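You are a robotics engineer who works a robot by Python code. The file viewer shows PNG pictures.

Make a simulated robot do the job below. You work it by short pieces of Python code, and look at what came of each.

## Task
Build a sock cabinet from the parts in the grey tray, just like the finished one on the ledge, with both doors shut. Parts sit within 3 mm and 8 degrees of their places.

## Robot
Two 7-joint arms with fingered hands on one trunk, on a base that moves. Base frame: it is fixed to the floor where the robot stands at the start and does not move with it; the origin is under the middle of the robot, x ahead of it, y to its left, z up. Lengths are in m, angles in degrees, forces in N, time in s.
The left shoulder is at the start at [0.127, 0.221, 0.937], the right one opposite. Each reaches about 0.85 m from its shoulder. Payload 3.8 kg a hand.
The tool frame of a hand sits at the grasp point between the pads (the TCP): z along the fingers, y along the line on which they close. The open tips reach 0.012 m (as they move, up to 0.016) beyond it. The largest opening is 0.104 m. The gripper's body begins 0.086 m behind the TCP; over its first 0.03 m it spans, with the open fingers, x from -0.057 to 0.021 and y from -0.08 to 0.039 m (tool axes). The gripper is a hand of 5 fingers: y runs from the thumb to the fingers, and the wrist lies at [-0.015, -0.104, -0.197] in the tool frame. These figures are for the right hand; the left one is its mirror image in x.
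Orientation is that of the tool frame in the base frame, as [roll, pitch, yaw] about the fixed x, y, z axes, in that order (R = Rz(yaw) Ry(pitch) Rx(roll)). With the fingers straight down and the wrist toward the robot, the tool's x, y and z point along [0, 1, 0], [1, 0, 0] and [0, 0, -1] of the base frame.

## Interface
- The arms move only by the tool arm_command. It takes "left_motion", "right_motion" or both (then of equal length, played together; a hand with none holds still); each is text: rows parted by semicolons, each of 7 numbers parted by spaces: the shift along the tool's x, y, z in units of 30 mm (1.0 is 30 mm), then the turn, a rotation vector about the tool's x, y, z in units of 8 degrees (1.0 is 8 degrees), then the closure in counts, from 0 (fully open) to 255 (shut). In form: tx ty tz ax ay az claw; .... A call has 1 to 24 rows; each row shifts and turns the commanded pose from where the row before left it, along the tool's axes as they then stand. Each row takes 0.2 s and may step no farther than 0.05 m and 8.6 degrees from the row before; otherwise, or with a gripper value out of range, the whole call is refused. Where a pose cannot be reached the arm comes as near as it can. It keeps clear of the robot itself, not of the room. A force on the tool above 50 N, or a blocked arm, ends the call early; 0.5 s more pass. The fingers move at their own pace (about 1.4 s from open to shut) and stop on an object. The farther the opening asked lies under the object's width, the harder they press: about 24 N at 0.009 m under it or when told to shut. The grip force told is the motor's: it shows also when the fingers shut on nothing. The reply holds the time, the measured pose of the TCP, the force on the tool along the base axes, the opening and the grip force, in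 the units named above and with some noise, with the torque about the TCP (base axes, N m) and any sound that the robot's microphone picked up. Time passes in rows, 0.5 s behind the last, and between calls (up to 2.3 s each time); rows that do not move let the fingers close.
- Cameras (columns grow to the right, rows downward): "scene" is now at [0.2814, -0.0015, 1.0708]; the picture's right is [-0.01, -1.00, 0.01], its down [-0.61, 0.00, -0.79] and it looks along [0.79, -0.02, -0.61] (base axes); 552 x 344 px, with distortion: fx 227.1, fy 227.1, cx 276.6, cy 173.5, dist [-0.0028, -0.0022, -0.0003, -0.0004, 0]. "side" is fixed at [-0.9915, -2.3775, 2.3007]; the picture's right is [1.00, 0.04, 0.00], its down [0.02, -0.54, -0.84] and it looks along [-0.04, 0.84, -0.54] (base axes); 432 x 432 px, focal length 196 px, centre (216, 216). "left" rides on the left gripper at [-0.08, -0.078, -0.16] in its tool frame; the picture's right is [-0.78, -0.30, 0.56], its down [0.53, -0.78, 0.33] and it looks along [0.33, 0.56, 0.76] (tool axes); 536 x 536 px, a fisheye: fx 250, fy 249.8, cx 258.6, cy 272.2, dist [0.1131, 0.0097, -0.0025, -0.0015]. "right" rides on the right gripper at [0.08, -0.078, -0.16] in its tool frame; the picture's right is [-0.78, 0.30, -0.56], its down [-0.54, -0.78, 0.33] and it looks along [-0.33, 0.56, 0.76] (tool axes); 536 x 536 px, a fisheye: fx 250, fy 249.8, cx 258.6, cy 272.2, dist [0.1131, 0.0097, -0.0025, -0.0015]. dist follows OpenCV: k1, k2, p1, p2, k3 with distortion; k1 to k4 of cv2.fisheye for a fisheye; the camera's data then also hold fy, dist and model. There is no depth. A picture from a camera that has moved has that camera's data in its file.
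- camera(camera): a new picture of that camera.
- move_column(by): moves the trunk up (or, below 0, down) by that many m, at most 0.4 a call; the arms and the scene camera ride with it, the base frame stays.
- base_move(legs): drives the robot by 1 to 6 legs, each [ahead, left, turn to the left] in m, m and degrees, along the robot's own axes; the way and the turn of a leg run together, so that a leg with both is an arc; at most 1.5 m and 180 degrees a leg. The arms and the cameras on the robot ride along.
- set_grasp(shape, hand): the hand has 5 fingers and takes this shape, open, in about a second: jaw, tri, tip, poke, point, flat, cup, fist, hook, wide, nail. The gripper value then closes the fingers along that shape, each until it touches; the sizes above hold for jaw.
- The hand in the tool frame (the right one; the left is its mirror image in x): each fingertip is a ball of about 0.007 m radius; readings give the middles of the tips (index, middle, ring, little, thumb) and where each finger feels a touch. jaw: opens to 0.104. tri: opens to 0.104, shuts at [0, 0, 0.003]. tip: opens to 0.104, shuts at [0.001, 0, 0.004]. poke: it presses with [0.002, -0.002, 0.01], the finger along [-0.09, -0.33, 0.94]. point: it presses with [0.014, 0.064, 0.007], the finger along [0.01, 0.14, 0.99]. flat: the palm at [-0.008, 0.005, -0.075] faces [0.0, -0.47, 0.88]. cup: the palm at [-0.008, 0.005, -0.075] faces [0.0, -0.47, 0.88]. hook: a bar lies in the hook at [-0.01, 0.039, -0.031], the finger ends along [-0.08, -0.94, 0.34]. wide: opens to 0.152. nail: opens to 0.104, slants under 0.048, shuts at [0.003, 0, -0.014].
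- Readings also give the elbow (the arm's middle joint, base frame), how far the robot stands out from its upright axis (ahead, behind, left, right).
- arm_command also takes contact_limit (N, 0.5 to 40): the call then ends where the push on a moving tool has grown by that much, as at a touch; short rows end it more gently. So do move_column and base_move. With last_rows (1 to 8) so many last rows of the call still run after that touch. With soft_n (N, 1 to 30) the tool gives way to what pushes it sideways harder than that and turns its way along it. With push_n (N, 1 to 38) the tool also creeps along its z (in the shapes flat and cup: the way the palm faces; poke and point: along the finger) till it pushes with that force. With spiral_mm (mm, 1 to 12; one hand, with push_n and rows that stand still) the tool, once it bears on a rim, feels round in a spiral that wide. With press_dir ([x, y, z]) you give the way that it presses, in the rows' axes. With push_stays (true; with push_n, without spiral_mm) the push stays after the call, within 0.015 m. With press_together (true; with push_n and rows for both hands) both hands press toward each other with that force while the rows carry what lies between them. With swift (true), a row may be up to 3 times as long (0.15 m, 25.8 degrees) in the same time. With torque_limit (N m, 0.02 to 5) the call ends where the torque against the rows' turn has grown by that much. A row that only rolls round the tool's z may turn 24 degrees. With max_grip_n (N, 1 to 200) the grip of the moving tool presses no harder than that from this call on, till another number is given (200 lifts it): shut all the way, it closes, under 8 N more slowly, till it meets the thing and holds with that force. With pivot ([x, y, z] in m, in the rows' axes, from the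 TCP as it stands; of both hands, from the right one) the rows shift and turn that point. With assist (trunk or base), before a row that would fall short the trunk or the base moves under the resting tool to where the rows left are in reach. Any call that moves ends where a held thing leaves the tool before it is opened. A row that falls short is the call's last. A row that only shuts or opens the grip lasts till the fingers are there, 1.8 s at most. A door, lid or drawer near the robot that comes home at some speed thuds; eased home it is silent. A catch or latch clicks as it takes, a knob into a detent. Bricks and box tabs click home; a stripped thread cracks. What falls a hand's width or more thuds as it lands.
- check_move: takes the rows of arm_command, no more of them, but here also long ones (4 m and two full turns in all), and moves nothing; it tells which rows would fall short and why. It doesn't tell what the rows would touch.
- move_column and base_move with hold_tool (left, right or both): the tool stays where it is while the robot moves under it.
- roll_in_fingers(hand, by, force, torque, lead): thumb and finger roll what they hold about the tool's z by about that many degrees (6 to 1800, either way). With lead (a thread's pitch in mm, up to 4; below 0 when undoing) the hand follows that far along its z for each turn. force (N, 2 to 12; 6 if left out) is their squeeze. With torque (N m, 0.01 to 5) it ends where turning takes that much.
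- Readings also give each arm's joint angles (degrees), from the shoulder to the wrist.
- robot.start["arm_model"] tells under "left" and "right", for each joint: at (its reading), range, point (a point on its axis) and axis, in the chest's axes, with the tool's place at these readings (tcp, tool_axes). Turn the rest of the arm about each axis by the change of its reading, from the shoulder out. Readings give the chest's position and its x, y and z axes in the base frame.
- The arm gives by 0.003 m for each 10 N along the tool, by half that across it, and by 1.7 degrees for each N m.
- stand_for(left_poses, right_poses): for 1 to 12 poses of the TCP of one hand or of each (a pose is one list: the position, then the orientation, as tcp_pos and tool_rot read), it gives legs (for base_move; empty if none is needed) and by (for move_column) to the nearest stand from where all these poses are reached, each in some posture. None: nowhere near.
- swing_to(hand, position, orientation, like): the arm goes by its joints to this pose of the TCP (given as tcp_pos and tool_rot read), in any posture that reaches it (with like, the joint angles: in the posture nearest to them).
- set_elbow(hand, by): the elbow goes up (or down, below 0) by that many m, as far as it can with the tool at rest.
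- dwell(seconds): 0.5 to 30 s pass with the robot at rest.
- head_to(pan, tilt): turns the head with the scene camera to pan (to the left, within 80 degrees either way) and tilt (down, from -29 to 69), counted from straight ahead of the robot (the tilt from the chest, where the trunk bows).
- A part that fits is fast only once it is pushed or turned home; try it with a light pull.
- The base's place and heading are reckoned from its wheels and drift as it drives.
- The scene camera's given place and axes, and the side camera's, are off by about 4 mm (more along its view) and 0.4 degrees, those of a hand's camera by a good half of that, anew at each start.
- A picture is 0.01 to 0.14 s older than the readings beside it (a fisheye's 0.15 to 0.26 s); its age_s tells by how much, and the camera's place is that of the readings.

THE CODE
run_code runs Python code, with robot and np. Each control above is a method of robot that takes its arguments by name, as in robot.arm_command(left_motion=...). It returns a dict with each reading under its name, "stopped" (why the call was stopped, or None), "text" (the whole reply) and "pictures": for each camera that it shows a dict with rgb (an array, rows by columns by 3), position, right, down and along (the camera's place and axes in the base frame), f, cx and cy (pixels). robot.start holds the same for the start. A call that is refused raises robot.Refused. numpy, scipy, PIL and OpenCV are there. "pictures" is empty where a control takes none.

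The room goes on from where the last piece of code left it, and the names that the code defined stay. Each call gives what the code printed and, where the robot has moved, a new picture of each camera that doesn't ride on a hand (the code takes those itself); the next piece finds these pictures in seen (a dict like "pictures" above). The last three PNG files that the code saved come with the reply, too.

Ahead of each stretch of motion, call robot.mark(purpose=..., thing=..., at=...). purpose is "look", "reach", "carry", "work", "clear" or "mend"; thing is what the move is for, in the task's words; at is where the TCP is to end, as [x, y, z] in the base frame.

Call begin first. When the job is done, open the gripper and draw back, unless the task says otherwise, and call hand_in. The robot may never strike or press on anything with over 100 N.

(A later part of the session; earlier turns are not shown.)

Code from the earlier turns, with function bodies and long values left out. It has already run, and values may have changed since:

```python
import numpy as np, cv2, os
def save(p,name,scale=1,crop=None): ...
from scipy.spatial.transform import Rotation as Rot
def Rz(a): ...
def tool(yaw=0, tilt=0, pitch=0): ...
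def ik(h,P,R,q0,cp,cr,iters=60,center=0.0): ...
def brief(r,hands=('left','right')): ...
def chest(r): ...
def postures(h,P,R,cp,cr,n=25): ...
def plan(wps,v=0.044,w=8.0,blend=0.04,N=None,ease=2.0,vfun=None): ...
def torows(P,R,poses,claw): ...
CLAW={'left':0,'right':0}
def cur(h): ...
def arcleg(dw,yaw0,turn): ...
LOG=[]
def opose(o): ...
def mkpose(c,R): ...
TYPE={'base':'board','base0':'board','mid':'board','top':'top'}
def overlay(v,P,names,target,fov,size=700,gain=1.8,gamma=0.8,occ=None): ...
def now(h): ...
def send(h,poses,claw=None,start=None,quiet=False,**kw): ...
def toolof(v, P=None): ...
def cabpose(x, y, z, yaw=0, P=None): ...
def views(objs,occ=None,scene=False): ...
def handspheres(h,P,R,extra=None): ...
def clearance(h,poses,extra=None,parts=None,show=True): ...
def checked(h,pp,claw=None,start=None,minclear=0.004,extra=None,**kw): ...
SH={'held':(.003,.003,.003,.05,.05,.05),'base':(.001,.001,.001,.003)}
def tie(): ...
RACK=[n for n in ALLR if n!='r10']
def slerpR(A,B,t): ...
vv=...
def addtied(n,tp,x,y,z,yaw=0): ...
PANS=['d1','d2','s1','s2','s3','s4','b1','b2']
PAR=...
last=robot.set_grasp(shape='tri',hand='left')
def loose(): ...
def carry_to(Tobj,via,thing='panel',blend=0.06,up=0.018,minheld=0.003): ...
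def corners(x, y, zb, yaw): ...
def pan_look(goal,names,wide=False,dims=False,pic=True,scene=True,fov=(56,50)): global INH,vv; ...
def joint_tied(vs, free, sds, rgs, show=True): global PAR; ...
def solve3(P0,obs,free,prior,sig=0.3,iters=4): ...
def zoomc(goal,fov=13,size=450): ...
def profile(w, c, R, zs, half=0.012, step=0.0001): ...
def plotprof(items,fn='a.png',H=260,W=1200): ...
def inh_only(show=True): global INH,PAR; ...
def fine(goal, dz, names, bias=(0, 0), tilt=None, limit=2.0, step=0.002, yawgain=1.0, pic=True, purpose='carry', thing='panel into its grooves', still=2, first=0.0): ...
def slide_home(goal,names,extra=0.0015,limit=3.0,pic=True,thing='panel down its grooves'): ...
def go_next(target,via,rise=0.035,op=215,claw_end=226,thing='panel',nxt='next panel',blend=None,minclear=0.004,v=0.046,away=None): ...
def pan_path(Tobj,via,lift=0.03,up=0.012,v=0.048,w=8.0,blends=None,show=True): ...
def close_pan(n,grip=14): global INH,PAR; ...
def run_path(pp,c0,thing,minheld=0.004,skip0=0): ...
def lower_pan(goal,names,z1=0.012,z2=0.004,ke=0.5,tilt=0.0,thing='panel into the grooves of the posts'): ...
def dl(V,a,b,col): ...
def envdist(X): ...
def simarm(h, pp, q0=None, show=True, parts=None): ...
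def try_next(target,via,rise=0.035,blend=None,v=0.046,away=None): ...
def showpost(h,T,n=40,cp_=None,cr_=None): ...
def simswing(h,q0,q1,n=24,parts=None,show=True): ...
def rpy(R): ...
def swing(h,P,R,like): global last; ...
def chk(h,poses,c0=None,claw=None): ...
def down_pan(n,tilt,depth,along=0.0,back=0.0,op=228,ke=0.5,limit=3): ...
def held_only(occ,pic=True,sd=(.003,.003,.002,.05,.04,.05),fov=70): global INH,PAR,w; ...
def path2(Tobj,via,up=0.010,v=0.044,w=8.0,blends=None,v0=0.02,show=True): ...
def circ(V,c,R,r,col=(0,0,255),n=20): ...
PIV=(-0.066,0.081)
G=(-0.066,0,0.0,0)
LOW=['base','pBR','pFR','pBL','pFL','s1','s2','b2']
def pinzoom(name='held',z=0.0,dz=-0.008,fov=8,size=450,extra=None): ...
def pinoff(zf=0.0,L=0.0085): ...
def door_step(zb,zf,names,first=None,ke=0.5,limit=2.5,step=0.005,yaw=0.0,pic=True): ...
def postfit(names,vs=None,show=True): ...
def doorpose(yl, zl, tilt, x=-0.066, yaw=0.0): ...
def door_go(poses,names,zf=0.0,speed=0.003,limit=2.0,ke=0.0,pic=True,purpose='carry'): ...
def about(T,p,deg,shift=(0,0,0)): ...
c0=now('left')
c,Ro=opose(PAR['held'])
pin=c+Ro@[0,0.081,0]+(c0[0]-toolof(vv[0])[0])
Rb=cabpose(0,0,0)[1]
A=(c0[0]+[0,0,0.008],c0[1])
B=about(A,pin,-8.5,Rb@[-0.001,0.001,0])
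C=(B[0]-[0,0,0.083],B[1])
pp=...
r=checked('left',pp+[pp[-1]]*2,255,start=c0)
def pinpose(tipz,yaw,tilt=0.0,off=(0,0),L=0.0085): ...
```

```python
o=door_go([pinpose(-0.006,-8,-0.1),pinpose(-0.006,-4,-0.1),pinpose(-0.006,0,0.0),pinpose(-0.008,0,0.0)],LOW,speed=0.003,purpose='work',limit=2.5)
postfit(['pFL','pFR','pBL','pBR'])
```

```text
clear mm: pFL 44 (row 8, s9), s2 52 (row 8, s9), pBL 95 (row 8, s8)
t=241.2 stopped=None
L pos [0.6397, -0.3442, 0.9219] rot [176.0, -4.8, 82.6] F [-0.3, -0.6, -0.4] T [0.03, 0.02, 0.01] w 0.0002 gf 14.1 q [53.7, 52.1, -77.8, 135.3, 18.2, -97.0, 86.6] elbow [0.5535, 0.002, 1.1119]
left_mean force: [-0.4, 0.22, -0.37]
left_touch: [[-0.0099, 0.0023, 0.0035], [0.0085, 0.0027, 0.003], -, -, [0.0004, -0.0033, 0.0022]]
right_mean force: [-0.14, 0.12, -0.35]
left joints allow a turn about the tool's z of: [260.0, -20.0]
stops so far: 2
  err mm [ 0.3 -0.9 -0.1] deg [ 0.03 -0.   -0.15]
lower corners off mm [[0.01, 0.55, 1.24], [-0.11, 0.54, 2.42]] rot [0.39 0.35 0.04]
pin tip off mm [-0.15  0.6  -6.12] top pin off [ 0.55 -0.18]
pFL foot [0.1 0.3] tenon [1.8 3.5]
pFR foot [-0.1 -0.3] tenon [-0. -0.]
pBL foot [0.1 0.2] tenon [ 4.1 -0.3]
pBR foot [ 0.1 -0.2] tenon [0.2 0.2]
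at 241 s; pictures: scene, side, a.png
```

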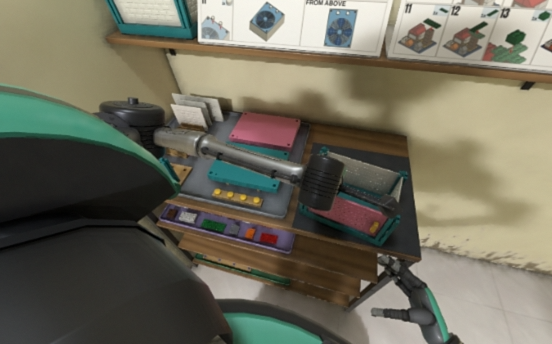

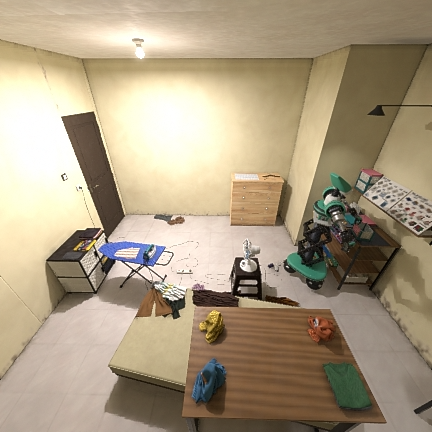

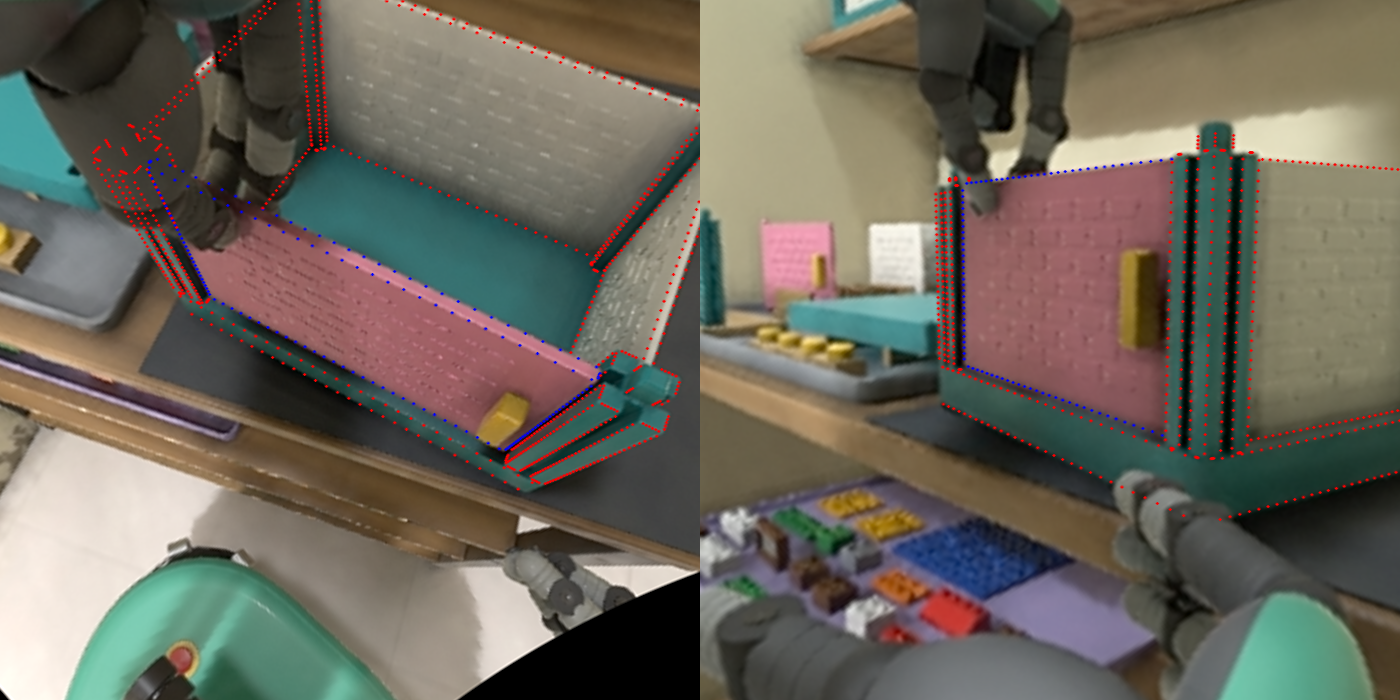

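```python
c0=now('left'); pp=[(c0[0]-[0,0,0.0008*k],c0[1]) for k in (1,2,3)]
robot.mark(purpose='work',thing='lower door down on its pin',at=pp[-1][0].tolist())
r=send('left',pp+[pp[-1]]*2,255,start=c0,contact_limit=2)
o=pan_look(G,LOW,pic=False); pinoff()
if abs(o[:,0]).max()<0.002 and o[:,2].max()<0.002:
    c0=now('left'); up=(c0[0]+[0,0,0.04],c0[1]); robot.mark(purpose='clear',thing='lower door',at=up[0].tolist())
    send('left',[c0],218,start=c0,quiet=True); pp=plan([c0,up],v=0.014); r=send('left',pp+[up]*2,218,start=c0)
    TYPE['d2']='door'; PAR['d2']=mkpose(*cabpose(-0.066,0,0.0005,0))
    vv=views(['d2']+LOW,['d2']+LOW,scene=True); joint_tied(vv,{'d2':range(6),'base':[0,1,2,3]},{'d2':(.002,.002,.001,.05,.02,.06),'base':SH['base']},rgs=((7,2.5),(5,2),(4,1.2),(3,0.8),(2,0.5),(1.4,0.3),(1.2,0.3)))
    PAR['held']=PAR['d2'].copy(); corners(*G); pinoff(); postfit(['pFL','pFR','pBL','pBR'])
    c=PAR['d2'][:3]; save(np.hstack([overlay(vv[0],PAR,['d2']+LOW,c+[0.02,0,0.05],70,800,gain=1.4),overlay(vv[1],PAR,['d2']+LOW,c+[0,0,0.05],46,800,gain=1.4)]),'a.png')
```

```text
t=242.3 stopped=stopped in row 3 (left hand): the force on the tool changed by as much as was asked; the commanded pose now lies on the row's line, as far along as the tool got
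L pos [0.6396, -0.344, 0.9209] rot [175.9, -4.8, 82.6] F [0.3, 0.6, 0.6] T [-0.02, -0.01, -0.03] w 0.0002 gf 13.8 q [53.6, 52.0, -77.8, 135.3, 18.0, -97.0, 86.7] elbow [0.5505, -0.0023, 1.1119]
left_touch: [[-0.0081, 0.0019, 0.0033], [0.0084, 0.003, 0.0024], -, -, [-0.0003, -0.0031, 0.0034]]
left joints allow a turn about the tool's z of: [260.0, -20.0]
stops so far: 2
stopped in row 3 (left hand): the force on the tool changed by as much as was asked; the commanded pose now lies on the row's line, as far along as the tool got
  err mm [ 0.2 -0.7  1.4] deg [ 0.04 -0.06 -0.11]
lower corners off mm [[1.56, -0.55, -0.19], [0.41, -0.57, 1.94]] rot [ 0.7  -0.69  0.38]
pin tip off mm [ 0.55 -0.46 -6.63] top pin off [-0.82 -1.88]
t=245.4 stopped=None
L pos [0.64, -0.3413, 0.9598] rot [176.1, -4.7, 82.5] F [0.8, -0.4, 0.3] T [0.02, -0.01, 0.01] w 0.014 gf 0.1 q [56.3, 52.4, -73.1, 138.5, 23.8, -101.2, 84.6] elbow [0.557, -0.0008, 1.1239]
left_mean force: [-0.11, -0.39, -0.13]
right_mean force: [0.32, -0.03, 0.26]
left joints allow a turn about the tool's z of: [260.0, -70.0]
stops so far: 2
  err mm [ 0.6  2.  -1.5] deg [-0.05  0.17 -0.21]
d2 [ 0.6316 -0.3944  0.8283] [-10.01   0.22   0.1 ] moved [ 0.7  0.3 -0.1] sd [0.54 0.56 0.5 ]
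base [ 0.6956 -0.406   0.817 ] [-10.11] moved [-0.2  0.3 -0.2] sd [0.52 0.53 0.48]
  view left [-0.1 -1.  -1.   0.3 -0.   0.5] [('d2', 106, 0.14), ('base', 32, 0.29), ('pBR', 93, 0.19), ('pFR', 106, 0.14), ('pBL', 16, 0.6), ('pFL', 13, 0.38), ('s1', 72, 0.54), ('s2', 12, 0.81), ('b2', 81, 0.17)]
  view right [ 0.   0.8  0.2 -0.3 -0.3 -0.1] [('d2', 57, 0.12), ('base', 30, 0.22), ('pBR', 20, 0.1), ('pFR', 185, 0.21), ('pFL', 35, 0.38), ('s1', 18, 0.14)]
  view scene [ 0.1 -0.2  0.5 -0.7 -0.7 -0.1] [('d2', 71, 0.12), ('base', 46, 0.2), ('pBR', 37, 0.43), ('pFR', 74, 0.3), ('pFL', 33, 0.23), ('s1', 19, 0.26), ('s2', 16, 0.67), ('b2', 59, 0.57)]
lower corners off mm [[1.1, 0.16, 0.28], [0.8, 0.16, 0.94]] rot [0.22 0.1  0.1 ]
pin tip off mm [ 0.79  0.19 -7.58] top pin off [ 0.99 -0.25]
pFL foot [-0.   0.3] tenon [1.2 0.6]
pFR foot [-0.  -0.2] tenon [-0. -0.]
pBL foot [0.2 0.2] tenon [2.8 2.7]
pBR foot [ 0.1 -0.3] tenon [0.3 0.2]
at 245 s; pictures: scene, side, a.png
```

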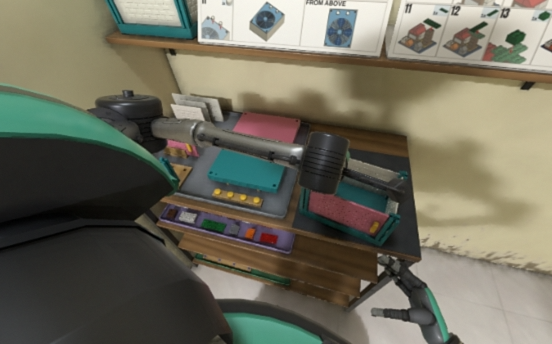

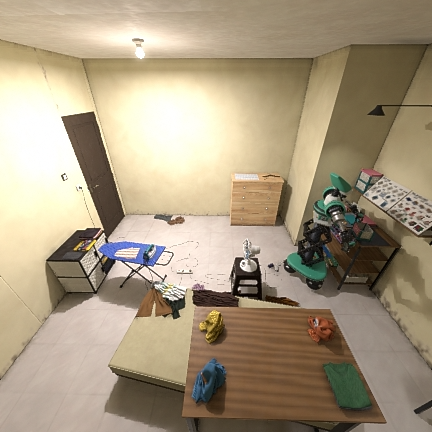

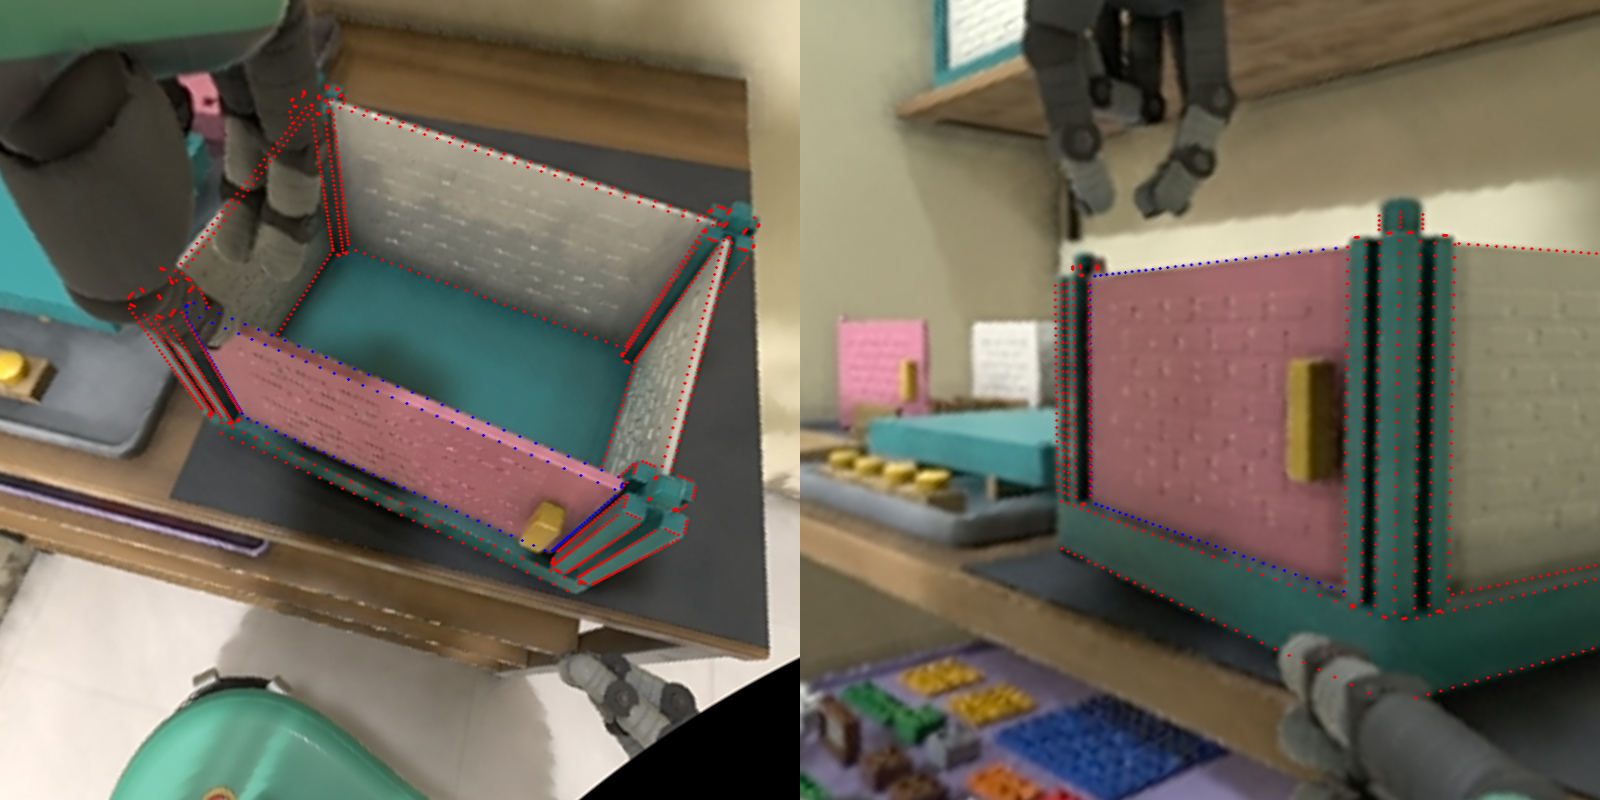

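```python
addtied('d2','door',-0.066,0,0.0005,0); LOW=LOW+['d2']
print(last['text'])
print(PAR['mid'],PAR['top'])
```

```text
time_s: 245.4
left_tcp_pos: [0.64, -0.3413, 0.9598]
left_tool_rot: [176.1, -4.7, 82.5]
left_ft_force: [0.8, -0.4, 0.3]
left_mean force: [-0.11, -0.39, -0.13]
left_ft_torque: [0.02, -0.01, 0.01]
left_grip_width: 0.014
left_grip_force: 0.1
left_shape: tri
left_fingertips: [[-0.0081, 0.0152, 0.0039], [0.0091, 0.0152, 0.004], [0.0251, -0.007, -0.055], [0.0366, -0.0091, -0.0627], [0.0006, -0.0149, 0.0026]]
left_joint angles: [56.3, 52.4, -73.1, 138.5, 23.8, -101.2, 84.6]
left_elbow: [0.557, -0.0008, 1.1239]
right_tcp_pos: [0.5102, -0.4962, 0.8199]
right_tool_rot: [-133.9, -89.9, 35.3]
right_ft_force: [-0.5, 0.0, -0.1]
right_mean force: [0.32, -0.03, 0.26]
right_ft_torque: [0.03, -0.02, 0.01]
right_grip_width: 0.1035
right_grip_force: 0.0
right_shape: jaw
right_fingertips: [[0.0059, 0.0583, 0.0028], [-0.011, 0.0587, 0.0037], [-0.028, 0.0584, 0.0], [-0.0434, 0.0566, -0.019], [-0.0006, -0.0592, 0.0021]]
right_joint angles: [42.6, 50.8, -106.4, 88.5, -134.8, -50.0, -91.4]
right_elbow: [0.2284, -0.8025, 1.0719]
left joints allow a turn about the tool's z of: [260.0, -70.0]
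trunk travel left (down, up): [-0.31, 0.147]
robot x, y, heading: [0.2264, -0.3423, -19.7]
stands out: [0.435, 0.387, 0.494, 0.503]
chest position: [0.2176, -0.3428, 1.2385]
chest axes: [[0.94, -0.336, -0.0584], [0.3366, 0.9416, 0.0], [0.055, -0.0196, 0.9983]]
head pan, tilt: [36.1, 48.0]
stops so far: 2
[ 0.7528 -0.101   0.8311  0.0162] [ 0.9253 -0.0979  0.831   0.0171]
at 245 s; pictures: none, as the robot has not moved
```

```python
import time
def stance(x,y,yaw,dz=0.0):
    cp,cr=chest(last); x0,y0,h0=last['robot x, y, heading']; Q=Rz(yaw-h0); return np.array([x,y,dz])+Q@(cp-[x0,y0,0]),Q@cr
ALPHA=45
def boardhands(T,gap=0.0,alpha=None,dx=0.0,dz=0.0):
    # TCP poses of both open hands whose fingertips lie on the short edges of a board at pose T
    c,Ro=T; a=alpha or ALPHA; out={}
    for h,s in(('left',1),('right',-1)):
        R=Ro@tool(90*s,0,-a); tipc=np.array([0.011*s,0.0587,0.003])
        out[h]=(c+Ro@np.array([dx,s*(PAR['half'][1]+0.007+gap),dz])-R@tipc,R)
    return out
def track(h,poses,cp,cr,n=14,q0=None):
    best=None; starts=[q0] if q0 is not None else [q for m,q,_ in postures(h,*poses[0],cp,cr,n)]
    for q in starts:
        q=np.array(q,float); ms=[]; qs=[]; es=[]
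        for P,R in poses:
            q,e,m,pts=ik(h,P,R,q,cp,cr,iters=25,center=0.05); ms.append(m if e<1e-3 else -e*1000); qs.append(q.copy()); es.append(pts[3])
        if best is None or min(ms)>best[0]: best=(min(ms),qs,es,ms)
    return best
def boardroute(T0,zf):
    c,R=T0; T1=cabpose(0,0,zf+0.1+0.01075); h=T1[0][2]+0.03
    return [(c,R),(c+[0,0,0.03],R),(c+[-0.04,0,0.06],R),(np.array([c[0]-0.05,c[1]-0.02,h]),R),(np.array([0.70,-0.27,h]),slerpR(R,T1[1],0.5)),(T1[0]+[0,0,0.03],T1[1]),T1]
t0=time.time()
for st in [(0.29,-0.30,0),(0.29,-0.34,-8),(0.29,-0.26,-10),(0.29,-0.22,-18),(0.26,-0.26,0)]:
    cp,cr=stance(*st)
    for zf in (0,0.1215):
        rt=boardroute(opose(PAR['mid']),zf); s=''
        for h in('left','right'):
            b=track(h,[boardhands(T)[h] for T in rt],cp,cr,n=10); s+=' | %s '%h+('none' if b is None else 'm %.0f q0 %s el z %.2f..%.2f'%(b[0],b[1][0].round(0),b[2][0][2],b[2][-1][2]))
        print(st,zf,s)
print(time.time()-t0)
```

```text
(0.29, -0.3, 0) 0  | left m 25 q0 [ 60.  65. -72.  94. -98.  75. -62.] el z 1.16..1.20 | right m 20 q0 [  82.    7. -100.   73.  -95.   68.  -23.] el z 1.17..1.23
(0.29, -0.3, 0) 0.1215  | left m 12 q0 [ 65.  65. -79.  94. -95.  73. -62.] el z 1.17..1.28 | right m 21 q0 [  82.    7. -100.   73.  -95.   69.  -23.] el z 1.17..1.26
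(0.29, -0.34, -8) 0  | left m 23 q0 [ 75.  81. -94.  97. -88.  65. -67.] el z 1.21..1.20 | right m 10 q0 [ 77. -13. -96.  53. -97.  72. -32.] el z 1.16..1.23
(0.29, -0.34, -8) 0.1215  | left m 5 q0 [-47. 114.  13.  97. 114. -47. 108.] el z 1.29..1.40 | right m 10 q0 [  75.  -13.  -92.   53. -101.   74.  -32.] el z 1.15..1.28
(0.29, -0.26, -10) 0  | left m 15 q0 [  28.   73.  -40.  105. -102.   76.  -55.] el z 1.15..1.16 | right m 23 q0 [  76.    0.  -93.   68. -101.   74.  -33.] el z 1.15..1.22
(0.29, -0.26, -10) 0.1215  | left m 13 q0 [ 62.  78. -80. 105. -95.  67. -53.] el z 1.20..1.27 | right m 10 q0 [ 63.  -1. -74.  68.  60. -85. 143.] el z 1.09..1.25
(0.29, -0.22, -18) 0  | left m 9 q0 [ 31.  86. -51. 113.  83. -65. 134.] el z 1.21..1.12 | right m 15 q0 [ 58.  -7. -68.  64.  53. -89. 133.] el z 1.08..1.17
(0.29, -0.22, -18) 0.1215  | left m 6 q0 [ 78.  87. -99. 113.  85. -62. 134.] el z 1.22..1.28 | right m 19 q0 [  76.   -4.  -93.   64. -100.   75.  -41.] el z 1.15..1.28
(0.26, -0.26, 0) 0  | left m 26 q0 [  61.   56.  -71.   88. -100.   77.  -59.] el z 1.15..1.20 | right m 12 q0 [ 68.  11. -79.  71.  69. -80. 147.] el z 1.12..1.20
(0.26, -0.26, 0) 0.1215  | left m 16 q0 [ 78.  57. -94.  88. -91.  69. -59.] el z 1.19..1.30 | right m 18 q0 [  77.   11.  -92.   71. -100.   73.  -31.] el z 1.15..1.26
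20.45244574546814
at 245 s; pictures: none, as the robot has not moved
```

```python
ST=(0.285,-0.30,0.0); x0,y0,h0=last['robot x, y, heading']; cpN,crN=stance(*ST); cp,cr=chest(last)
def back_to_now(T,ST):
    x0,y0,h0=last['robot x, y, heading']; Q=Rz(h0-ST[2]); return np.array([x0,y0,0])+Q@(T[0]-[ST[0],ST[1],0]),Q@T[1]
Tm=opose(PAR['mid']); rt=boardroute(Tm,0); ready=boardhands((Tm[0]+[-0.075,-0.01,0.155],Tm[1]),gap=0.02); pre=boardhands((Tm[0]+[0,0,0.03],Tm[1]),gap=0.008)
JAWX=np.array([[-0.006,0.059,0.0,0.012],[0.028,0.06,-0.003,0.012],[0.043,0.057,-0.019,0.01],[-0.008,0.063,-0.035,0.012],[0.043,0.058,-0.045,0.012],[0,-0.06,0,0.01],[0,-0.055,-0.03,0.014]])
for h in('left','right'):
    Tn=back_to_now(ready[h],ST); print(h,'ready',ready[h][0],'now',Tn[0])
    for m,q,pts in postures(h,*ready[h],cpN,crN,24):
        b=track(h,[ready[h],pre[h]]+[boardhands(T)[h] for T in rt],cpN,crN,q0=q)
        if b[0]>8:
            qn=np.array(last[h+'_joint angles']); print('  m %.0f'%b[0],q.round(0),'elbow',pts[3].round(2),'joint travel',np.abs(q-qn).max().round(0))
c0=now('left'); Tn=back_to_now(ready['left'],ST)
pp=plan([c0,(c0[0]+[0.005,0.01,0.04],slerpR(c0[1],Tn[1],0.1)),Tn],blend=0.02); print(len(pp),chk('left',pp)); o_=simarm('left',pp); clearance('left',pp,extra=JAWX)
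```

```text
left ready [ 0.6872 -0.0128  1.0297] now [ 0.7019 -0.2075  1.0297]
  m 21 [ 94.  83. -89. 116.  97. -87. 123.] elbow [0.38 0.2  1.24] joint travel 73.0
  m 21 [ 93.  83. -89. 116.  97. -87. 123.] elbow [0.38 0.2  1.24] joint travel 73.0
  m 21 [ 45.  80. -37. 116. -88.  94. -56.] elbow [0.38 0.2  1.2 ] joint travel 195.0
  m 21 [ 45.  80. -37. 116. -88.  94. -56.] elbow [0.38 0.2  1.2 ] joint travel 195.0
  m 17 [ 43.  79. -34. 116.  91. -94. 124.] elbow [0.38 0.2  1.2 ] joint travel 68.0
right ready [ 0.6904 -0.2088  1.0297] now [ 0.6388 -0.3931  1.0297]
  m 21 [ 106.   19. -102.  102.  -78.   72.  -10.] elbow [ 0.6  -0.59  1.29] joint travel 122.0
  m 21 [ 96.  20. -91. 102. -87.  81.  -9.] elbow [ 0.6  -0.6   1.25] joint travel 131.0
14 every row is in reach
arm: max err 0.0000, least margin 5, end q [ 43.  79. -35. 116.  92. -94. 124.] elbow [0.486 0.097 1.197]
  links clear mm: ledge 121 (row 13), poster 130 (row 13), wall 143 (row 13)
clear mm: s2 43 (row 0, s14), ledge 50 (row 13, s11), poster 52 (row 13, s11)
at 245 s; pictures: scene, side
```

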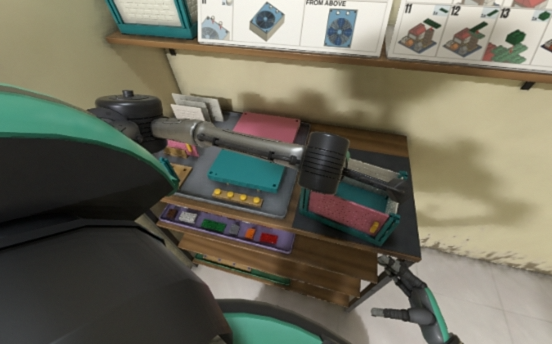

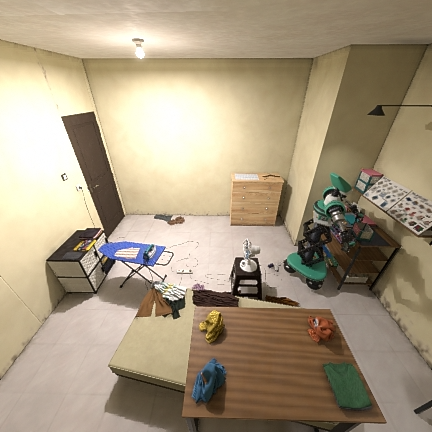

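```python
ST=(0.285,-0.315,0.0); cpN,crN=stance(*ST)
TnL=back_to_now(ready['left'],ST); TnR=back_to_now(ready['right'],ST); print(TnL[0],TnR[0])
cR=now('right')
for via in ([((0.50,-0.50,0.95),0.3),((0.56,-0.45,1.05),0.7)],):
    pp=plan([cR]+[(np.array(p),slerpR(cR[1],TnR[1],t)) for p,t in via]+[TnR],blend=0.05); print(len(pp),chk('right',pp[:24])); simarm('right',pp); clearance('right',pp,extra=JAWX)
qn=np.array(last['right_joint angles'])
for like in ([96,20,-91,102,-87,81,-9],[80,18,-75,102,-100,90,-5],[106,19,-102,102,-78,72,-10]):
    q1,e,m,pts=ik('right',*TnR,like,cp,cr); print(q1.round(0),e,m,pts[3].round(2))
    b=track('right',[ready['right'],pre['right']]+[boardhands(T)['right'] for T in rt],cpN,crN,q0=q1); print('  route margin',np.round(b[3]))
    cl,dev,ps=simswing('right',qn,q1); clearance('right',ps,extra=JAWX); print(np.array([p for p,_ in ps])[::4].round(2).tolist())
```

```text
[ 0.707  -0.1934  1.0297] [ 0.6439 -0.379   1.0297]
15 right hand would fall short: row 7, 8, 9, 10, 11, 12, 13 (row 7: joint 4, 7 at its end (1 is at the shoulder); short by 0.02 m and 6.0 degrees; another posture of the arm reaches the last pose; with assist the robot looks for a place from which the rows are in reach)
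arm: max err 0.0579, least margin 0, end q [  92.   17.  -88.  100.   91.  -84. -172.] elbow [ 0.432 -0.716  1.233]
  links clear mm: table 203 (row 0), ledge 220 (row 14), poster 227 (row 14)
clear mm: table 23 (row 0, s14), pFR 26 (row 0, s13), d2 42 (row 0, s13)
[ 96.  17. -91.  99. -87.  81.  -9.] 2.431589892018068e-06 33.838131474219495 [ 0.43 -0.71  1.25]
  route margin [35. 29. 26. 27. 31. 35. 30. 21. 22.]
clear mm: s1 -26 (row 12, s4), pFR -20 (row 4, s14), table -15 (row 5, s6)
   dev 0.125, zmin 0.820 zmax 1.030, links {'table': 95, 'poster': 175}
clear mm: s1 -26 (row 12, s4), table -15 (row 5, s6), pFR -11 (row 2, s13)
[[0.51, -0.5, 0.82], [0.61, -0.47, 0.84], [0.68, -0.44, 0.87], [0.71, -0.41, 0.91], [0.71, -0.39, 0.95], [0.68, -0.37, 0.99]]
[ 81.  15. -77.  99. -99.  94.  -9.] 2.716403960141411e-06 21.45299003734388 [ 0.43 -0.71  1.18]
  route margin [26. 29. 27. 28. 32. 33. 30. 21. 22.]
clear mm: s1 -24 (row 11, s3), pFR -24 (row 11, s2), table -20 (row 5, s6)
   dev 0.128, zmin 0.820 zmax 1.030, links {'table': 92, 'poster': 174}
clear mm: s1 -24 (row 11, s3), pFR -24 (row 11, s2), table -20 (row 5, s6)
[[0.51, -0.5, 0.82], [0.6, -0.47, 0.83], [0.67, -0.44, 0.86], [0.71, -0.41, 0.89], [0.71, -0.38, 0.94], [0.68, -0.37, 0.99]]
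[ 106.   16. -102.   99.  -78.   72.  -10.] 2.7423554870366534e-06 38.768914589138205 [ 0.43 -0.71  1.29]
  route margin [39. 28. 26. 27. 31. 37. 30. 21. 22.]
clear mm: s1 -23 (row 12, s4), pFR -19 (row 4, s14), d2 -16 (row 4, s13)
   dev 0.121, zmin 0.820 zmax 1.030, links {'table': 96, 'poster': 167}
clear mm: s1 -23 (row 12, s4), table -14 (row 4, s9), d2 -14 (row 7, s19)
[[0.51, -0.5, 0.82], [0.61, -0.47, 0.84], [0.68, -0.44, 0.88], [0.72, -0.41, 0.92], [0.72, -0.38, 0.96], [0.68, -0.37, 1.0]]
at 245 s; pictures: scene, side
```

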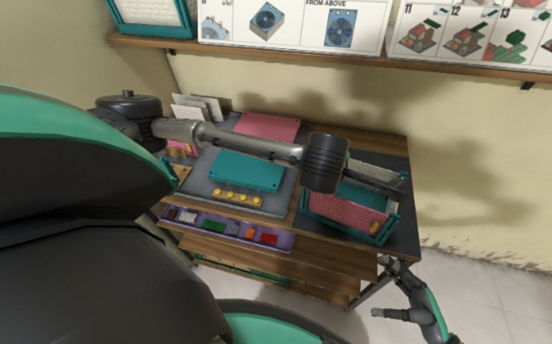

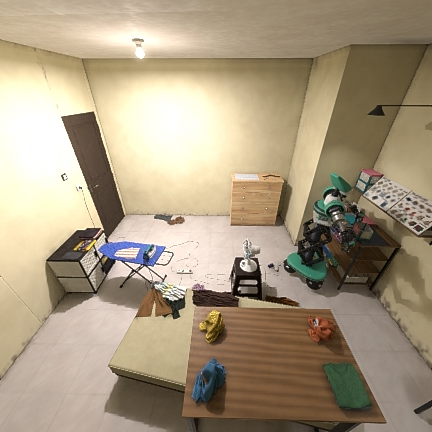

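```python
q1=ik('right',*TnR,[100,17,-95,99,-83,77,-9],cp,cr)[0]
XL,rL=handspheres('left',*TnL,JAWX)
for Pm in [(0.52,-0.52,1.05),(0.50,-0.50,1.08),(0.55,-0.52,1.06),(0.53,-0.48,1.04)]:
    for t in (0.0,0.25):
        Rm=slerpR(cR[1],TnR[1],t); pp=plan([cR,(np.array([cR[0][0]-0.005,cR[0][1]-0.01,0.95]),slerpR(cR[1],Rm,0.5)),(np.array(Pm),Rm)],blend=0.04)
        o_=simarm('right',pp,show=False); qm=o_[-1][0]; cl,dev,ps=simswing('right',qm,q1,show=False); cl=clearance('right',ps,extra=JAWX,show=False); cl0=clearance('right',pp,extra=JAWX,show=False)
        dl=min((np.linalg.norm(X[:,None]-XL[None],axis=2)-rr[:,None]-rL[None]).min() for X,rr in [handspheres('right',*p,JAWX) for p in ps])
        print(Pm,t,qm.round(0),'margin %.0f'%min(o[2] for o in o_),'rows clear %.0f swing clear %.0f dev %.0f zmin %.3f other %.0f'%(cl0*1000,cl*1000,dev*1000,min(p[2] for p,_ in ps),dl*1000),chk('right',pp)[:60])
```

```text
(0.52, -0.52, 1.05) 0.0 [  64.   81. -101.  130. -138.  -27.  -75.] margin 14 rows clear 21 swing clear 7 dev 75 zmin 1.008 other 91 every row is in reach
(0.52, -0.52, 1.05) 0.25 [ 108.   88. -138.  144.  -17.   -5. -172.] margin 0 rows clear 22 swing clear 30 dev 43 zmin 1.016 other 91 every row is in reach
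(0.5, -0.5, 1.08) 0.0 [  64.   85.  -99.  138. -134.  -23.  -79.] margin 6 rows clear 21 swing clear 11 dev 59 zmin 1.011 other 91 every row is in reach
(0.5, -0.5, 1.08) 0.25 [  14.   97.  -40.  144.  -17.   -8. -172.] margin 0 rows clear 22 swing clear 45 dev 90 zmin 1.030 other 91 right hand would fall short: row 7, 8 (row 7: joint 4 at its
(0.55, -0.52, 1.06) 0.0 [  68.   77. -100.  127. -137.  -25.  -73.] margin 17 rows clear 21 swing clear 19 dev 76 zmin 1.017 other 91 every row is in reach
(0.55, -0.52, 1.06) 0.25 [ 112.   81. -137.  140.  -21.   -6. -166.] margin 4 rows clear 21 swing clear 33 dev 46 zmin 1.020 other 91 every row is in reach
(0.53, -0.48, 1.04) 0.0 [  59.   74.  -97.  130. -125.  -23.  -91.] margin 14 rows clear 21 swing clear 3 dev 41 zmin 1.002 other 91 every row is in reach
(0.53, -0.48, 1.04) 0.25 [  85.   78. -117.  144.  -21.  -15. -172.] margin 0 rows clear 22 swing clear 35 dev 76 zmin 1.021 other 91 every row is in reach
at 245 s; pictures: scene, side
```

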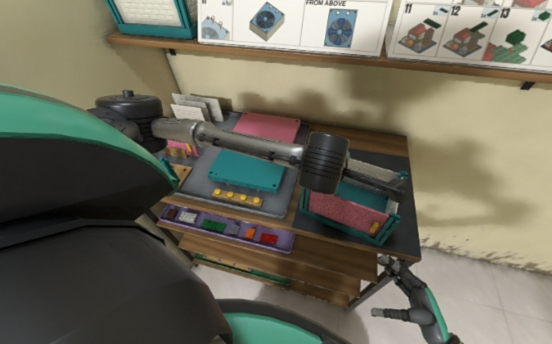

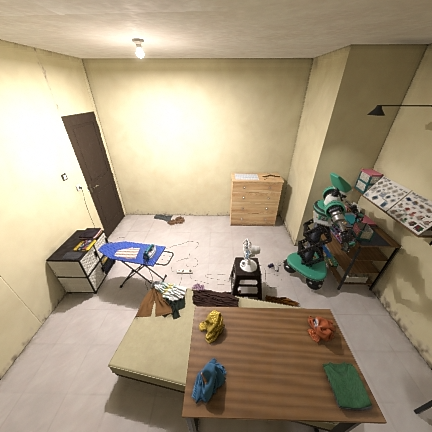

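```python
def send2(pl,pr,cl=None,cr_=None,starts=None,quiet=False,**kw):
    global last
    sl,sr=starts or (now('left'),now('right')); cl=CLAW['left'] if cl is None else cl; cr_=CLAW['right'] if cr_ is None else cr_
    a=torows(*sl,pl,cl); b=torows(*sr,pr,cr_); assert len(a)==len(b)
    for i in range(0,len(a),24):
        last=robot.arm_command(left_motion=';'.join(a[i:i+24]),right_motion=';'.join(b[i:i+24]),**kw); LOG.append({k:v for k,v in last.items() if k!='pictures'})
        if last['stopped']: break
    CLAW['left']=int(round(np.atleast_1d(cl)[-1])); CLAW['right']=int(round(np.atleast_1d(cr_)[-1]))
    if not quiet:
        brief(last)
        for h,p in(('left',pl),('right',pr)): P2,R2=cur(h); print('  ',h,'err mm',((P2-p[-1][0])*1000).round(1),'deg',np.degrees(Rot.from_matrix(R2@p[-1][1].T).as_rotvec()).round(2))
    return last
def chk2(pl,pr,starts=None):
    sl,sr=starts or (now('left'),now('right')); idx=range(len(pl)) if len(pl)<=24 else np.linspace(0,len(pl)-1,24).round().astype(int)
    t=robot.check_move(left_motion=';'.join(torows(*sl,[pl[i] for i in idx],CLAW['left'])),right_motion=';'.join(torows(*sr,[pr[i] for i in idx],CLAW['right'])))['text']
    return '\n'.join(l for l in t.split('\n') if 'fingertips' not in l)[:900]
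def setshape(h,shape):
    global last
    last=robot.set_grasp(shape=shape,hand=h); CLAW[h]=0
ready['right']=(ready['right'][0]+[0,0,0.025],ready['right'][1]); TnR=back_to_now(ready['right'],ST)
q1=ik('right',*TnR,[100,17,-95,99,-83,77,-9],cp,cr)[0]
cL=now('left'); cR=now('right')
pl=plan([cL,(cL[0]+[0.005,0.01,0.04],slerpR(cL[1],TnL[1],0.1)),TnL],blend=0.02)
pr=plan([cR,(np.array([cR[0][0]-0.01,cR[0][1]-0.015,0.95]),cR[1]),(np.array([0.555,-0.535,1.095]),cR[1])],blend=0.04,N=len(pl))
print(len(pl),chk2(pl,pr)); qm=simarm('right',pr)[-1][0]; cl,dev,ps=simswing('right',qm,q1); cl=clearance('right',ps,extra=JAWX); c1=clearance('right',pr,extra=JAWX); c2=clearance('left',pl)
if cl>0.03 and c1>0.015 and c2>0.02 and chk2(pl,pr).startswith('every'):
    robot.mark(purpose='reach',thing='middle board',at=pre['left'][0].tolist())
    r=send2(pl,pr,starts=(cL,cR))
    cl,dev,ps=simswing('right',last['right_joint angles'],q1); cl=clearance('right',ps,extra=JAWX)
    if cl>0.03 and not r['stopped']:
        robot.mark(purpose='reach',thing='middle board',at=pre['right'][0].tolist()); swing('right',*TnR,q1)
```

```text
14 every row is in reach
arm: max err 0.0000, least margin 16, end q [  73.   80. -100.  128. -143.  -23.  -61.] elbow [ 0.152 -0.855  1.205]
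  links clear mm: table 199 (row 0), pFR 249 (row 0), s1 265 (row 0)
clear mm: s1 81 (row 13, s9), pFR 82 (row 14, s9), pBR 91 (row 13, s8)
   dev 0.099, zmin 1.047 zmax 1.095, links {'ledge': 221, 'poster': 222}
clear mm: s1 54 (row 12, s15), pBR 54 (row 12, s14), b2 60 (row 13, s14)
clear mm: table 21 (row 0, s14), pFR 26 (row 0, s13), d2 42 (row 0, s13)
clear mm: poster 47 (row 13, s11), ledge 47 (row 13, s11), pFL 94 (row 0, s9)
t=248.7 stopped=None
L pos [0.707, -0.1927, 1.0309] rot [-135.0, 0.0, 161.1] F [0.2, -0.1, -0.1] T [-0.01, 0.01, -0.03] w 0.014 gf 0.1 q [44.6, 81.6, -36.8, 114.8, 93.2, -92.8, 121.3] elbow [0.477, 0.1042, 1.2044]
R pos [0.5559, -0.5358, 1.0926] rot [-133.9, -89.9, 35.3] F [0.2, -0.2, -0.4] T [0.0, 0.0, 0.01] w 0.1035 gf 0.0 q [70.7, 80.6, -96.9, 128.1, -144.7, -23.4, -59.5] elbow [0.151, -0.855, 1.2033]
left joints allow a turn about the tool's z of: [120.0, -70.0]
right joints allow a turn about the tool's z of: [10.0, -140.0]
stops so far: 2
   left err mm [0.  0.7 1.2] deg [-0.    0.   -0.13]
   right err mm [ 0.9 -0.8 -2.4] deg [ 0.01 -0.03 -0.09]
clear mm: s1 82 (row 13, s9), pFR 82 (row 14, s9), pBR 90 (row 13, s8)
   dev 0.101, zmin 1.048 zmax 1.094, links {'ledge': 220, 'poster': 221}
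clear mm: pBR 54 (row 12, s14), s1 55 (row 12, s15), b2 60 (row 13, s14)
t=251.4 stopped=None
R pos [0.6442, -0.3793, 1.0547] rot [-135.0, 0.0, -18.8] F [-0.7, 0.4, 0.0] T [0.01, -0.03, -0.01] w 0.1036 gf 0.1 q [101.6, 16.9, -93.3, 99.4, -81.1, 79.9, -8.8] elbow [0.4306, -0.7139, 1.2775]
stops so far: 2
at 251 s; pictures: scene, side
```

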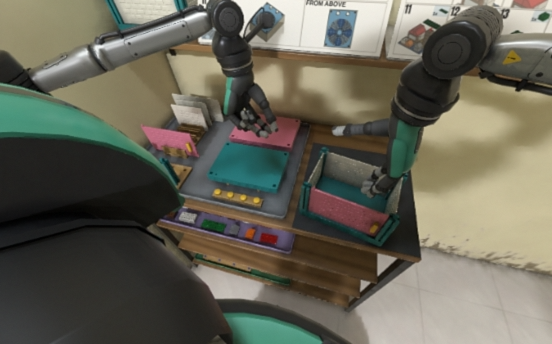

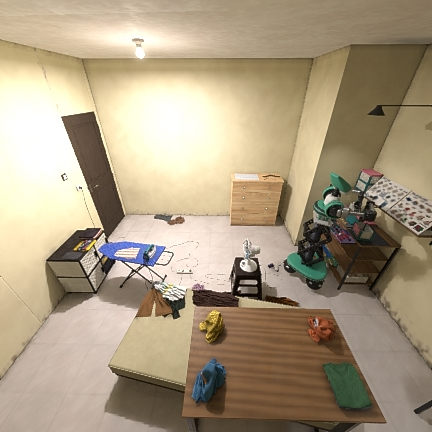

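```python
vv=views(LOW+['mid'],LOW+['mid'],scene=True)
joint_tied(vv,{'base':[0,1,2,3],'mid':[0,1,3]},{'base':SH['base'],'mid':(.002,.002,.001,.02)},rgs=((7,2.5),(5,2),(4,1.2),(3,0.8),(2,0.5),(1.4,0.3),(1.2,0.3)))
postfit(['pFL','pFR','pBL','pBR'])
c=cabpose(0,0,0.07)[0]; save(np.hstack([overlay(vv[0],PAR,LOW+['mid'],c+[0,0.1,-0.03],70,900,gain=1.4),overlay(vv[1],PAR,LOW,c,48,900,gain=1.4)]),'a.png')
```

```text
base [ 0.695  -0.406   0.8176] [-10.21] moved [-0.6 -0.   0.6] sd [0.52 0.52 0.25]
mid [ 0.752  -0.1008  0.8311] [0.9] moved [-0.8  0.2  0. ] sd [0.57 0.54 0.  ]
  view left [ 1.3  0.6 -0.8  0.3 -2.9 -0.6] [('base', 66, 0.12), ('pBR', 72, 0.32), ('pFR', 8, 0.88), ('pBL', 89, 0.33), ('pFL', 91, 0.3), ('s1', 30, 0.22), ('s2', 85, 0.28), ('b2', 67, 0.44), ('d2', 89, 0.25), ('mid', 181, 0.08)]
  view right [-0.9  1.1  0.5  1.9  0.7 -0.4] [('pBR', 34, 0.24), ('pFR', 15, 0.41), ('pBL', 62, 0.24), ('pFL', 50, 0.16), ('s1', 84, 0.22), ('s2', 62, 0.23), ('b2', 88, 0.21), ('d2', 61, 0.51), ('mid', 186, 0.08)]
  view scene [ 0.   0.5  0.2 -0.5 -0.9  0.4] [('base', 53, 0.3), ('pBR', 21, 0.45), ('pFR', 60, 0.24), ('pBL', 20, 0.55), ('pFL', 55, 0.28), ('s1', 28, 0.16), ('s2', 31, 0.28), ('b2', 52, 0.58), ('d2', 76, 0.22), ('mid', 131, 0.09)]
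pFL foot [-0.   0.4] tenon [-0.4  0.1]
pFR foot [ 0.1 -0.2] tenon [ 0.2 -0.3]
pBL foot [0.3 0.3] tenon [ 0.1 -0.2]
pBR foot [ 0.  -0.2] tenon [ 0.1 -0.2]
at 251 s; pictures: a.png
```

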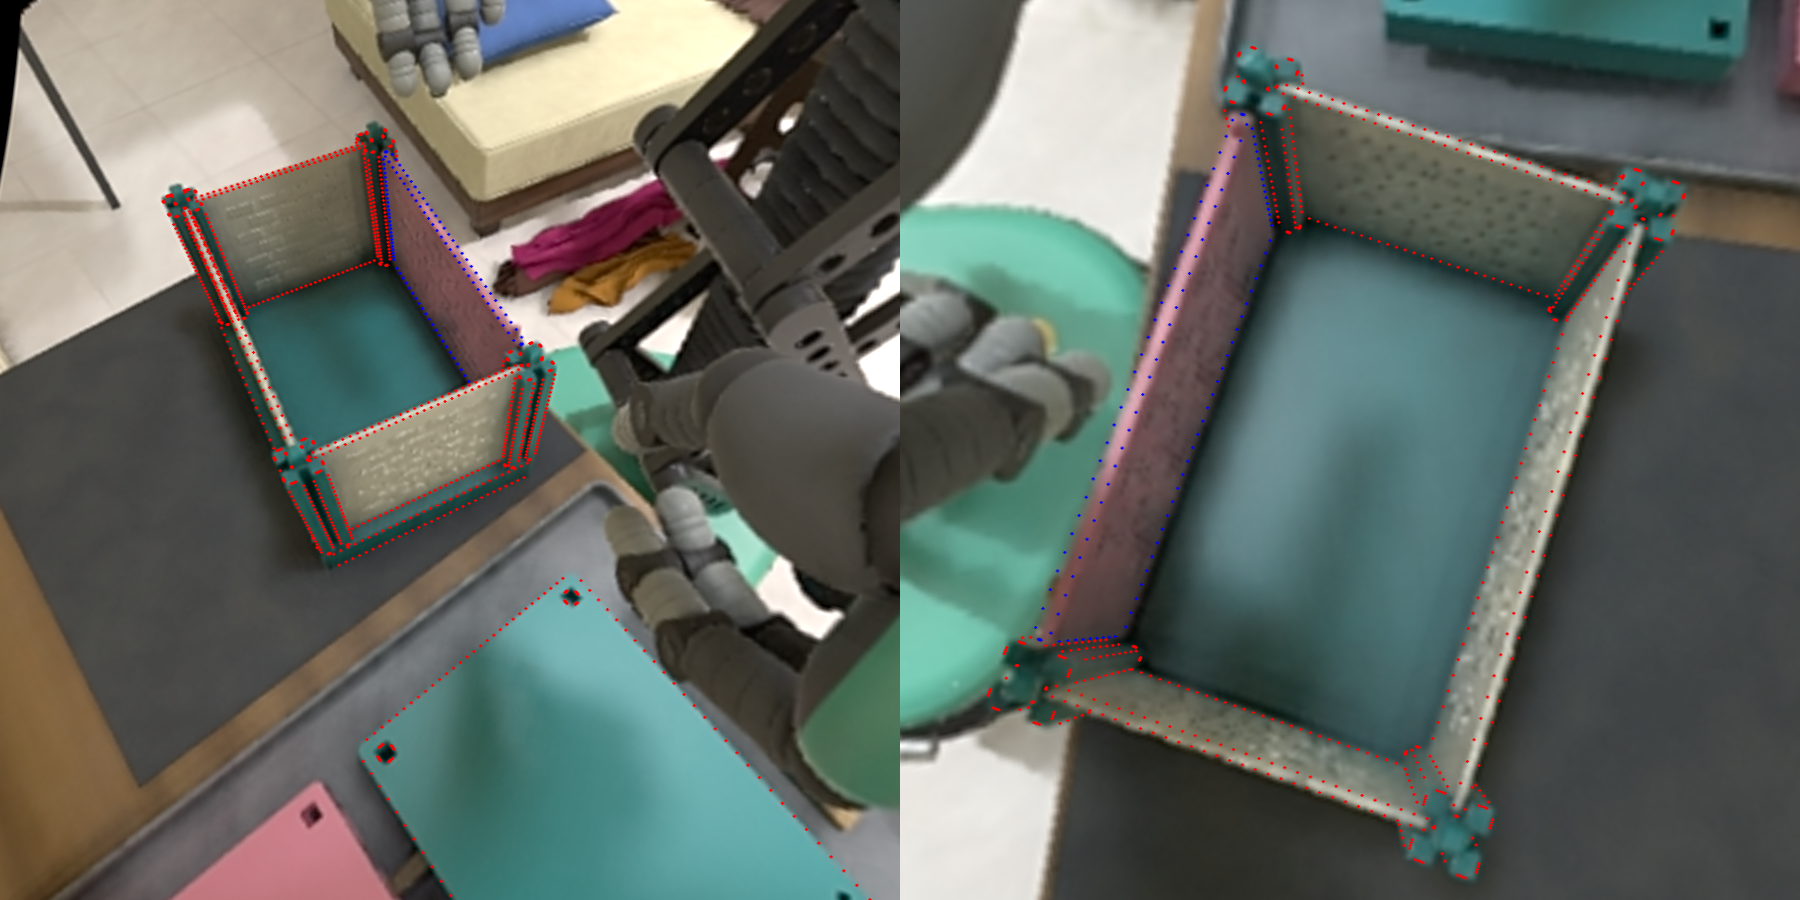

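```python
robot.mark(purpose='reach',thing='middle board',at=pre['left'][0].tolist())
setshape('left','jaw')
x0,y0,h0=last['robot x, y, heading']; leg=arcleg((ST[0]-x0,ST[1]-y0),h0,round(ST[2]-h0,1)); print(leg)
last=robot.base_move(legs=[leg]); brief(last); print(last['robot x, y, heading'],last['chest position'])
last=robot.head_to(pan=5,tilt=48)
```

```text
[0.0533, 0.0371, 19.7]
t=254.1 stopped=None
L pos [0.6839, -0.0122, 1.0303] rot [-135.2, 0.1, -179.1] F [0.7, 0.1, 0.5] T [0.03, -0.03, -0.02] w 0.0973 gf 0.0 q [44.5, 81.6, -36.9, 114.9, 93.0, -92.5, 121.4] elbow [0.3731, 0.1913, 1.2064]
R pos [0.6867, -0.2089, 1.0558] rot [-134.8, -0.1, 0.8] F [-0.6, -0.1, 1.0] T [0.01, 0.02, 0.0] w 0.1036 gf 0.0 q [101.5, 16.9, -93.4, 99.4, -81.2, 79.8, -8.9] elbow [0.5979, -0.5956, 1.2775]
stops so far: 2
[0.2881, -0.3166, 0.3] [0.2733, -0.3181, 1.2398]
at 256 s; pictures: scene, side
```

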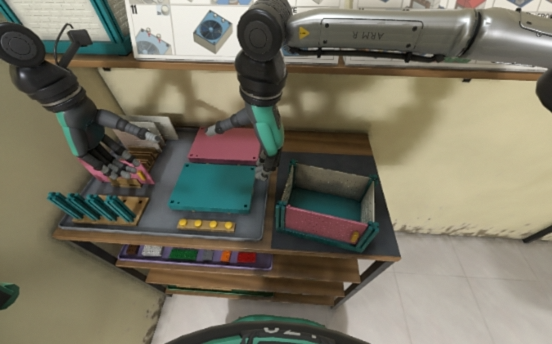

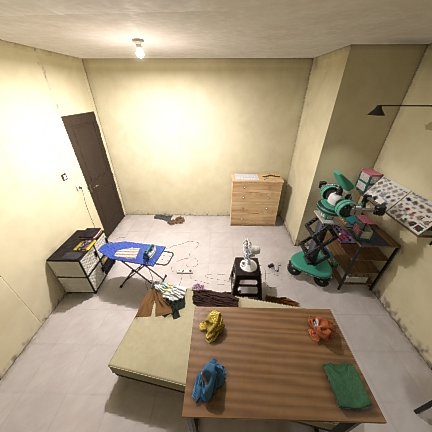

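```python
ENV=[np.zeros(2),0.0]   # the room's shift and turn in the wheel frame
_envdist=envdist
def envdist(X):
    Y=X.copy(); Y[:,:2]=(X[:,:2]-ENV[0])@Rz(ENV[1])[:2,:2]; return _envdist(Y)
def moveall(t,deg,names):
    Q=Rz(deg)
    for n in names: PAR[n]=PAR[n].copy(); PAR[n][:2]=Q[:2,:2]@PAR[n][:2]+t; PAR[n][3]+=np.radians(deg)
    ENV[0]=Q[:2,:2]@ENV[0]+t; ENV[1]+=deg; tie()
def rereg(vs,anchors,others):
    old={n:PAR[n].copy() for n in anchors}
    joint_tied(vs,{n:[0,1,3] for n in anchors},{n:(.008,.008,.001,.03,.01,.01)[:len(PAR[n])] for n in anchors},rgs=((12,4),(9,3),(7,2.5),(5,2),(4,1.2),(3,0.8),(2,0.5),(1.4,0.3)))
    A=[];B=[]
    for n in anchors:
        for s in(-1,1):
            for P_,L_ in((old[n],A),(PAR[n],B)): c,R=opose(P_); L_.append((c+R@[0,s*0.1,0])[:2])
    A=np.array(A);B=np.array(B); a=A-A.mean(0); b=B-B.mean(0); deg=np.degrees(np.arctan2((a[:,0]*b[:,1]-a[:,1]*b[:,0]).sum(),(a*b).sum())); t=B.mean(0)-Rz(deg)[:2,:2]@A.mean(0)
    print('room turned %.2f, residual mm'%deg,((A@Rz(deg)[:2,:2].T+t-B)*1000).round(1).tolist()); moveall(t,deg,others)
vv=views(LOW+['mid','top'],LOW+['mid','top'],scene=True)
rereg(vv[:2],['base','mid','top'],PANS+RACK)
c=PAR['mid'][:3]; save(np.hstack([overlay(vv[0],PAR,LOW+['mid','top']+PANS+RACK,c,80,900,gain=1.4),overlay(vv[1],PAR,LOW+['mid','top'],c+[0,-0.1,0],80,900,gain=1.4)]),'a.png')
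save(overlay(vv[2],PAR,LOW+['mid','top']+PANS+RACK,c+[0,-0.08,0],75,1100,gain=1.4),'b.png')
```

```text
base [ 0.6945 -0.4055  0.8176] [-10.07] moved [-0.5  0.5  0. ] sd [0.79 0.74 0.  ]
mid [ 0.7508 -0.1001  0.8311] [1.03] moved [-1.2  0.7  0. ] sd [0.75 0.73 0.  ]
top [ 0.9233 -0.097   0.831 ] [1.07] moved [-1.9  0.9  0. ] sd [0.76 0.75 0.  ]
  view left [ 1.2 -0.1  0.5 -0.5 -2.  -2.3] [('base', 45, 0.4), ('pBR', 15, 0.41), ('pBL', 104, 0.29), ('pFL', 102, 0.43), ('s1', 30, 0.44), ('s2', 54, 0.31), ('b2', 50, 0.3), ('d2', 7, 0.21), ('mid', 206, 0.12), ('top', 201, 0.14)]
  view right [ 0.7  1.8 -2.1  1.5  0.4  1.6] [('base', 29, 0.24), ('pBR', 70, 0.28), ('pFR', 59, 0.15), ('pBL', 56, 0.27), ('pFL', 33, 0.4), ('s1', 50, 0.3), ('s2', 81, 0.34), ('b2', 94, 0.56), ('d2', 72, 0.35), ('mid', 168, 0.07), ('top', 194, 0.07)]
room turned 0.15, residual mm [[-0.1, -0.1], [-0.2, -0.1], [-0.3, -0.1], [-0.3, -0.1], [0.6, 0.2], [0.4, 0.2]]
at 259 s; pictures: a.png, b.png
```

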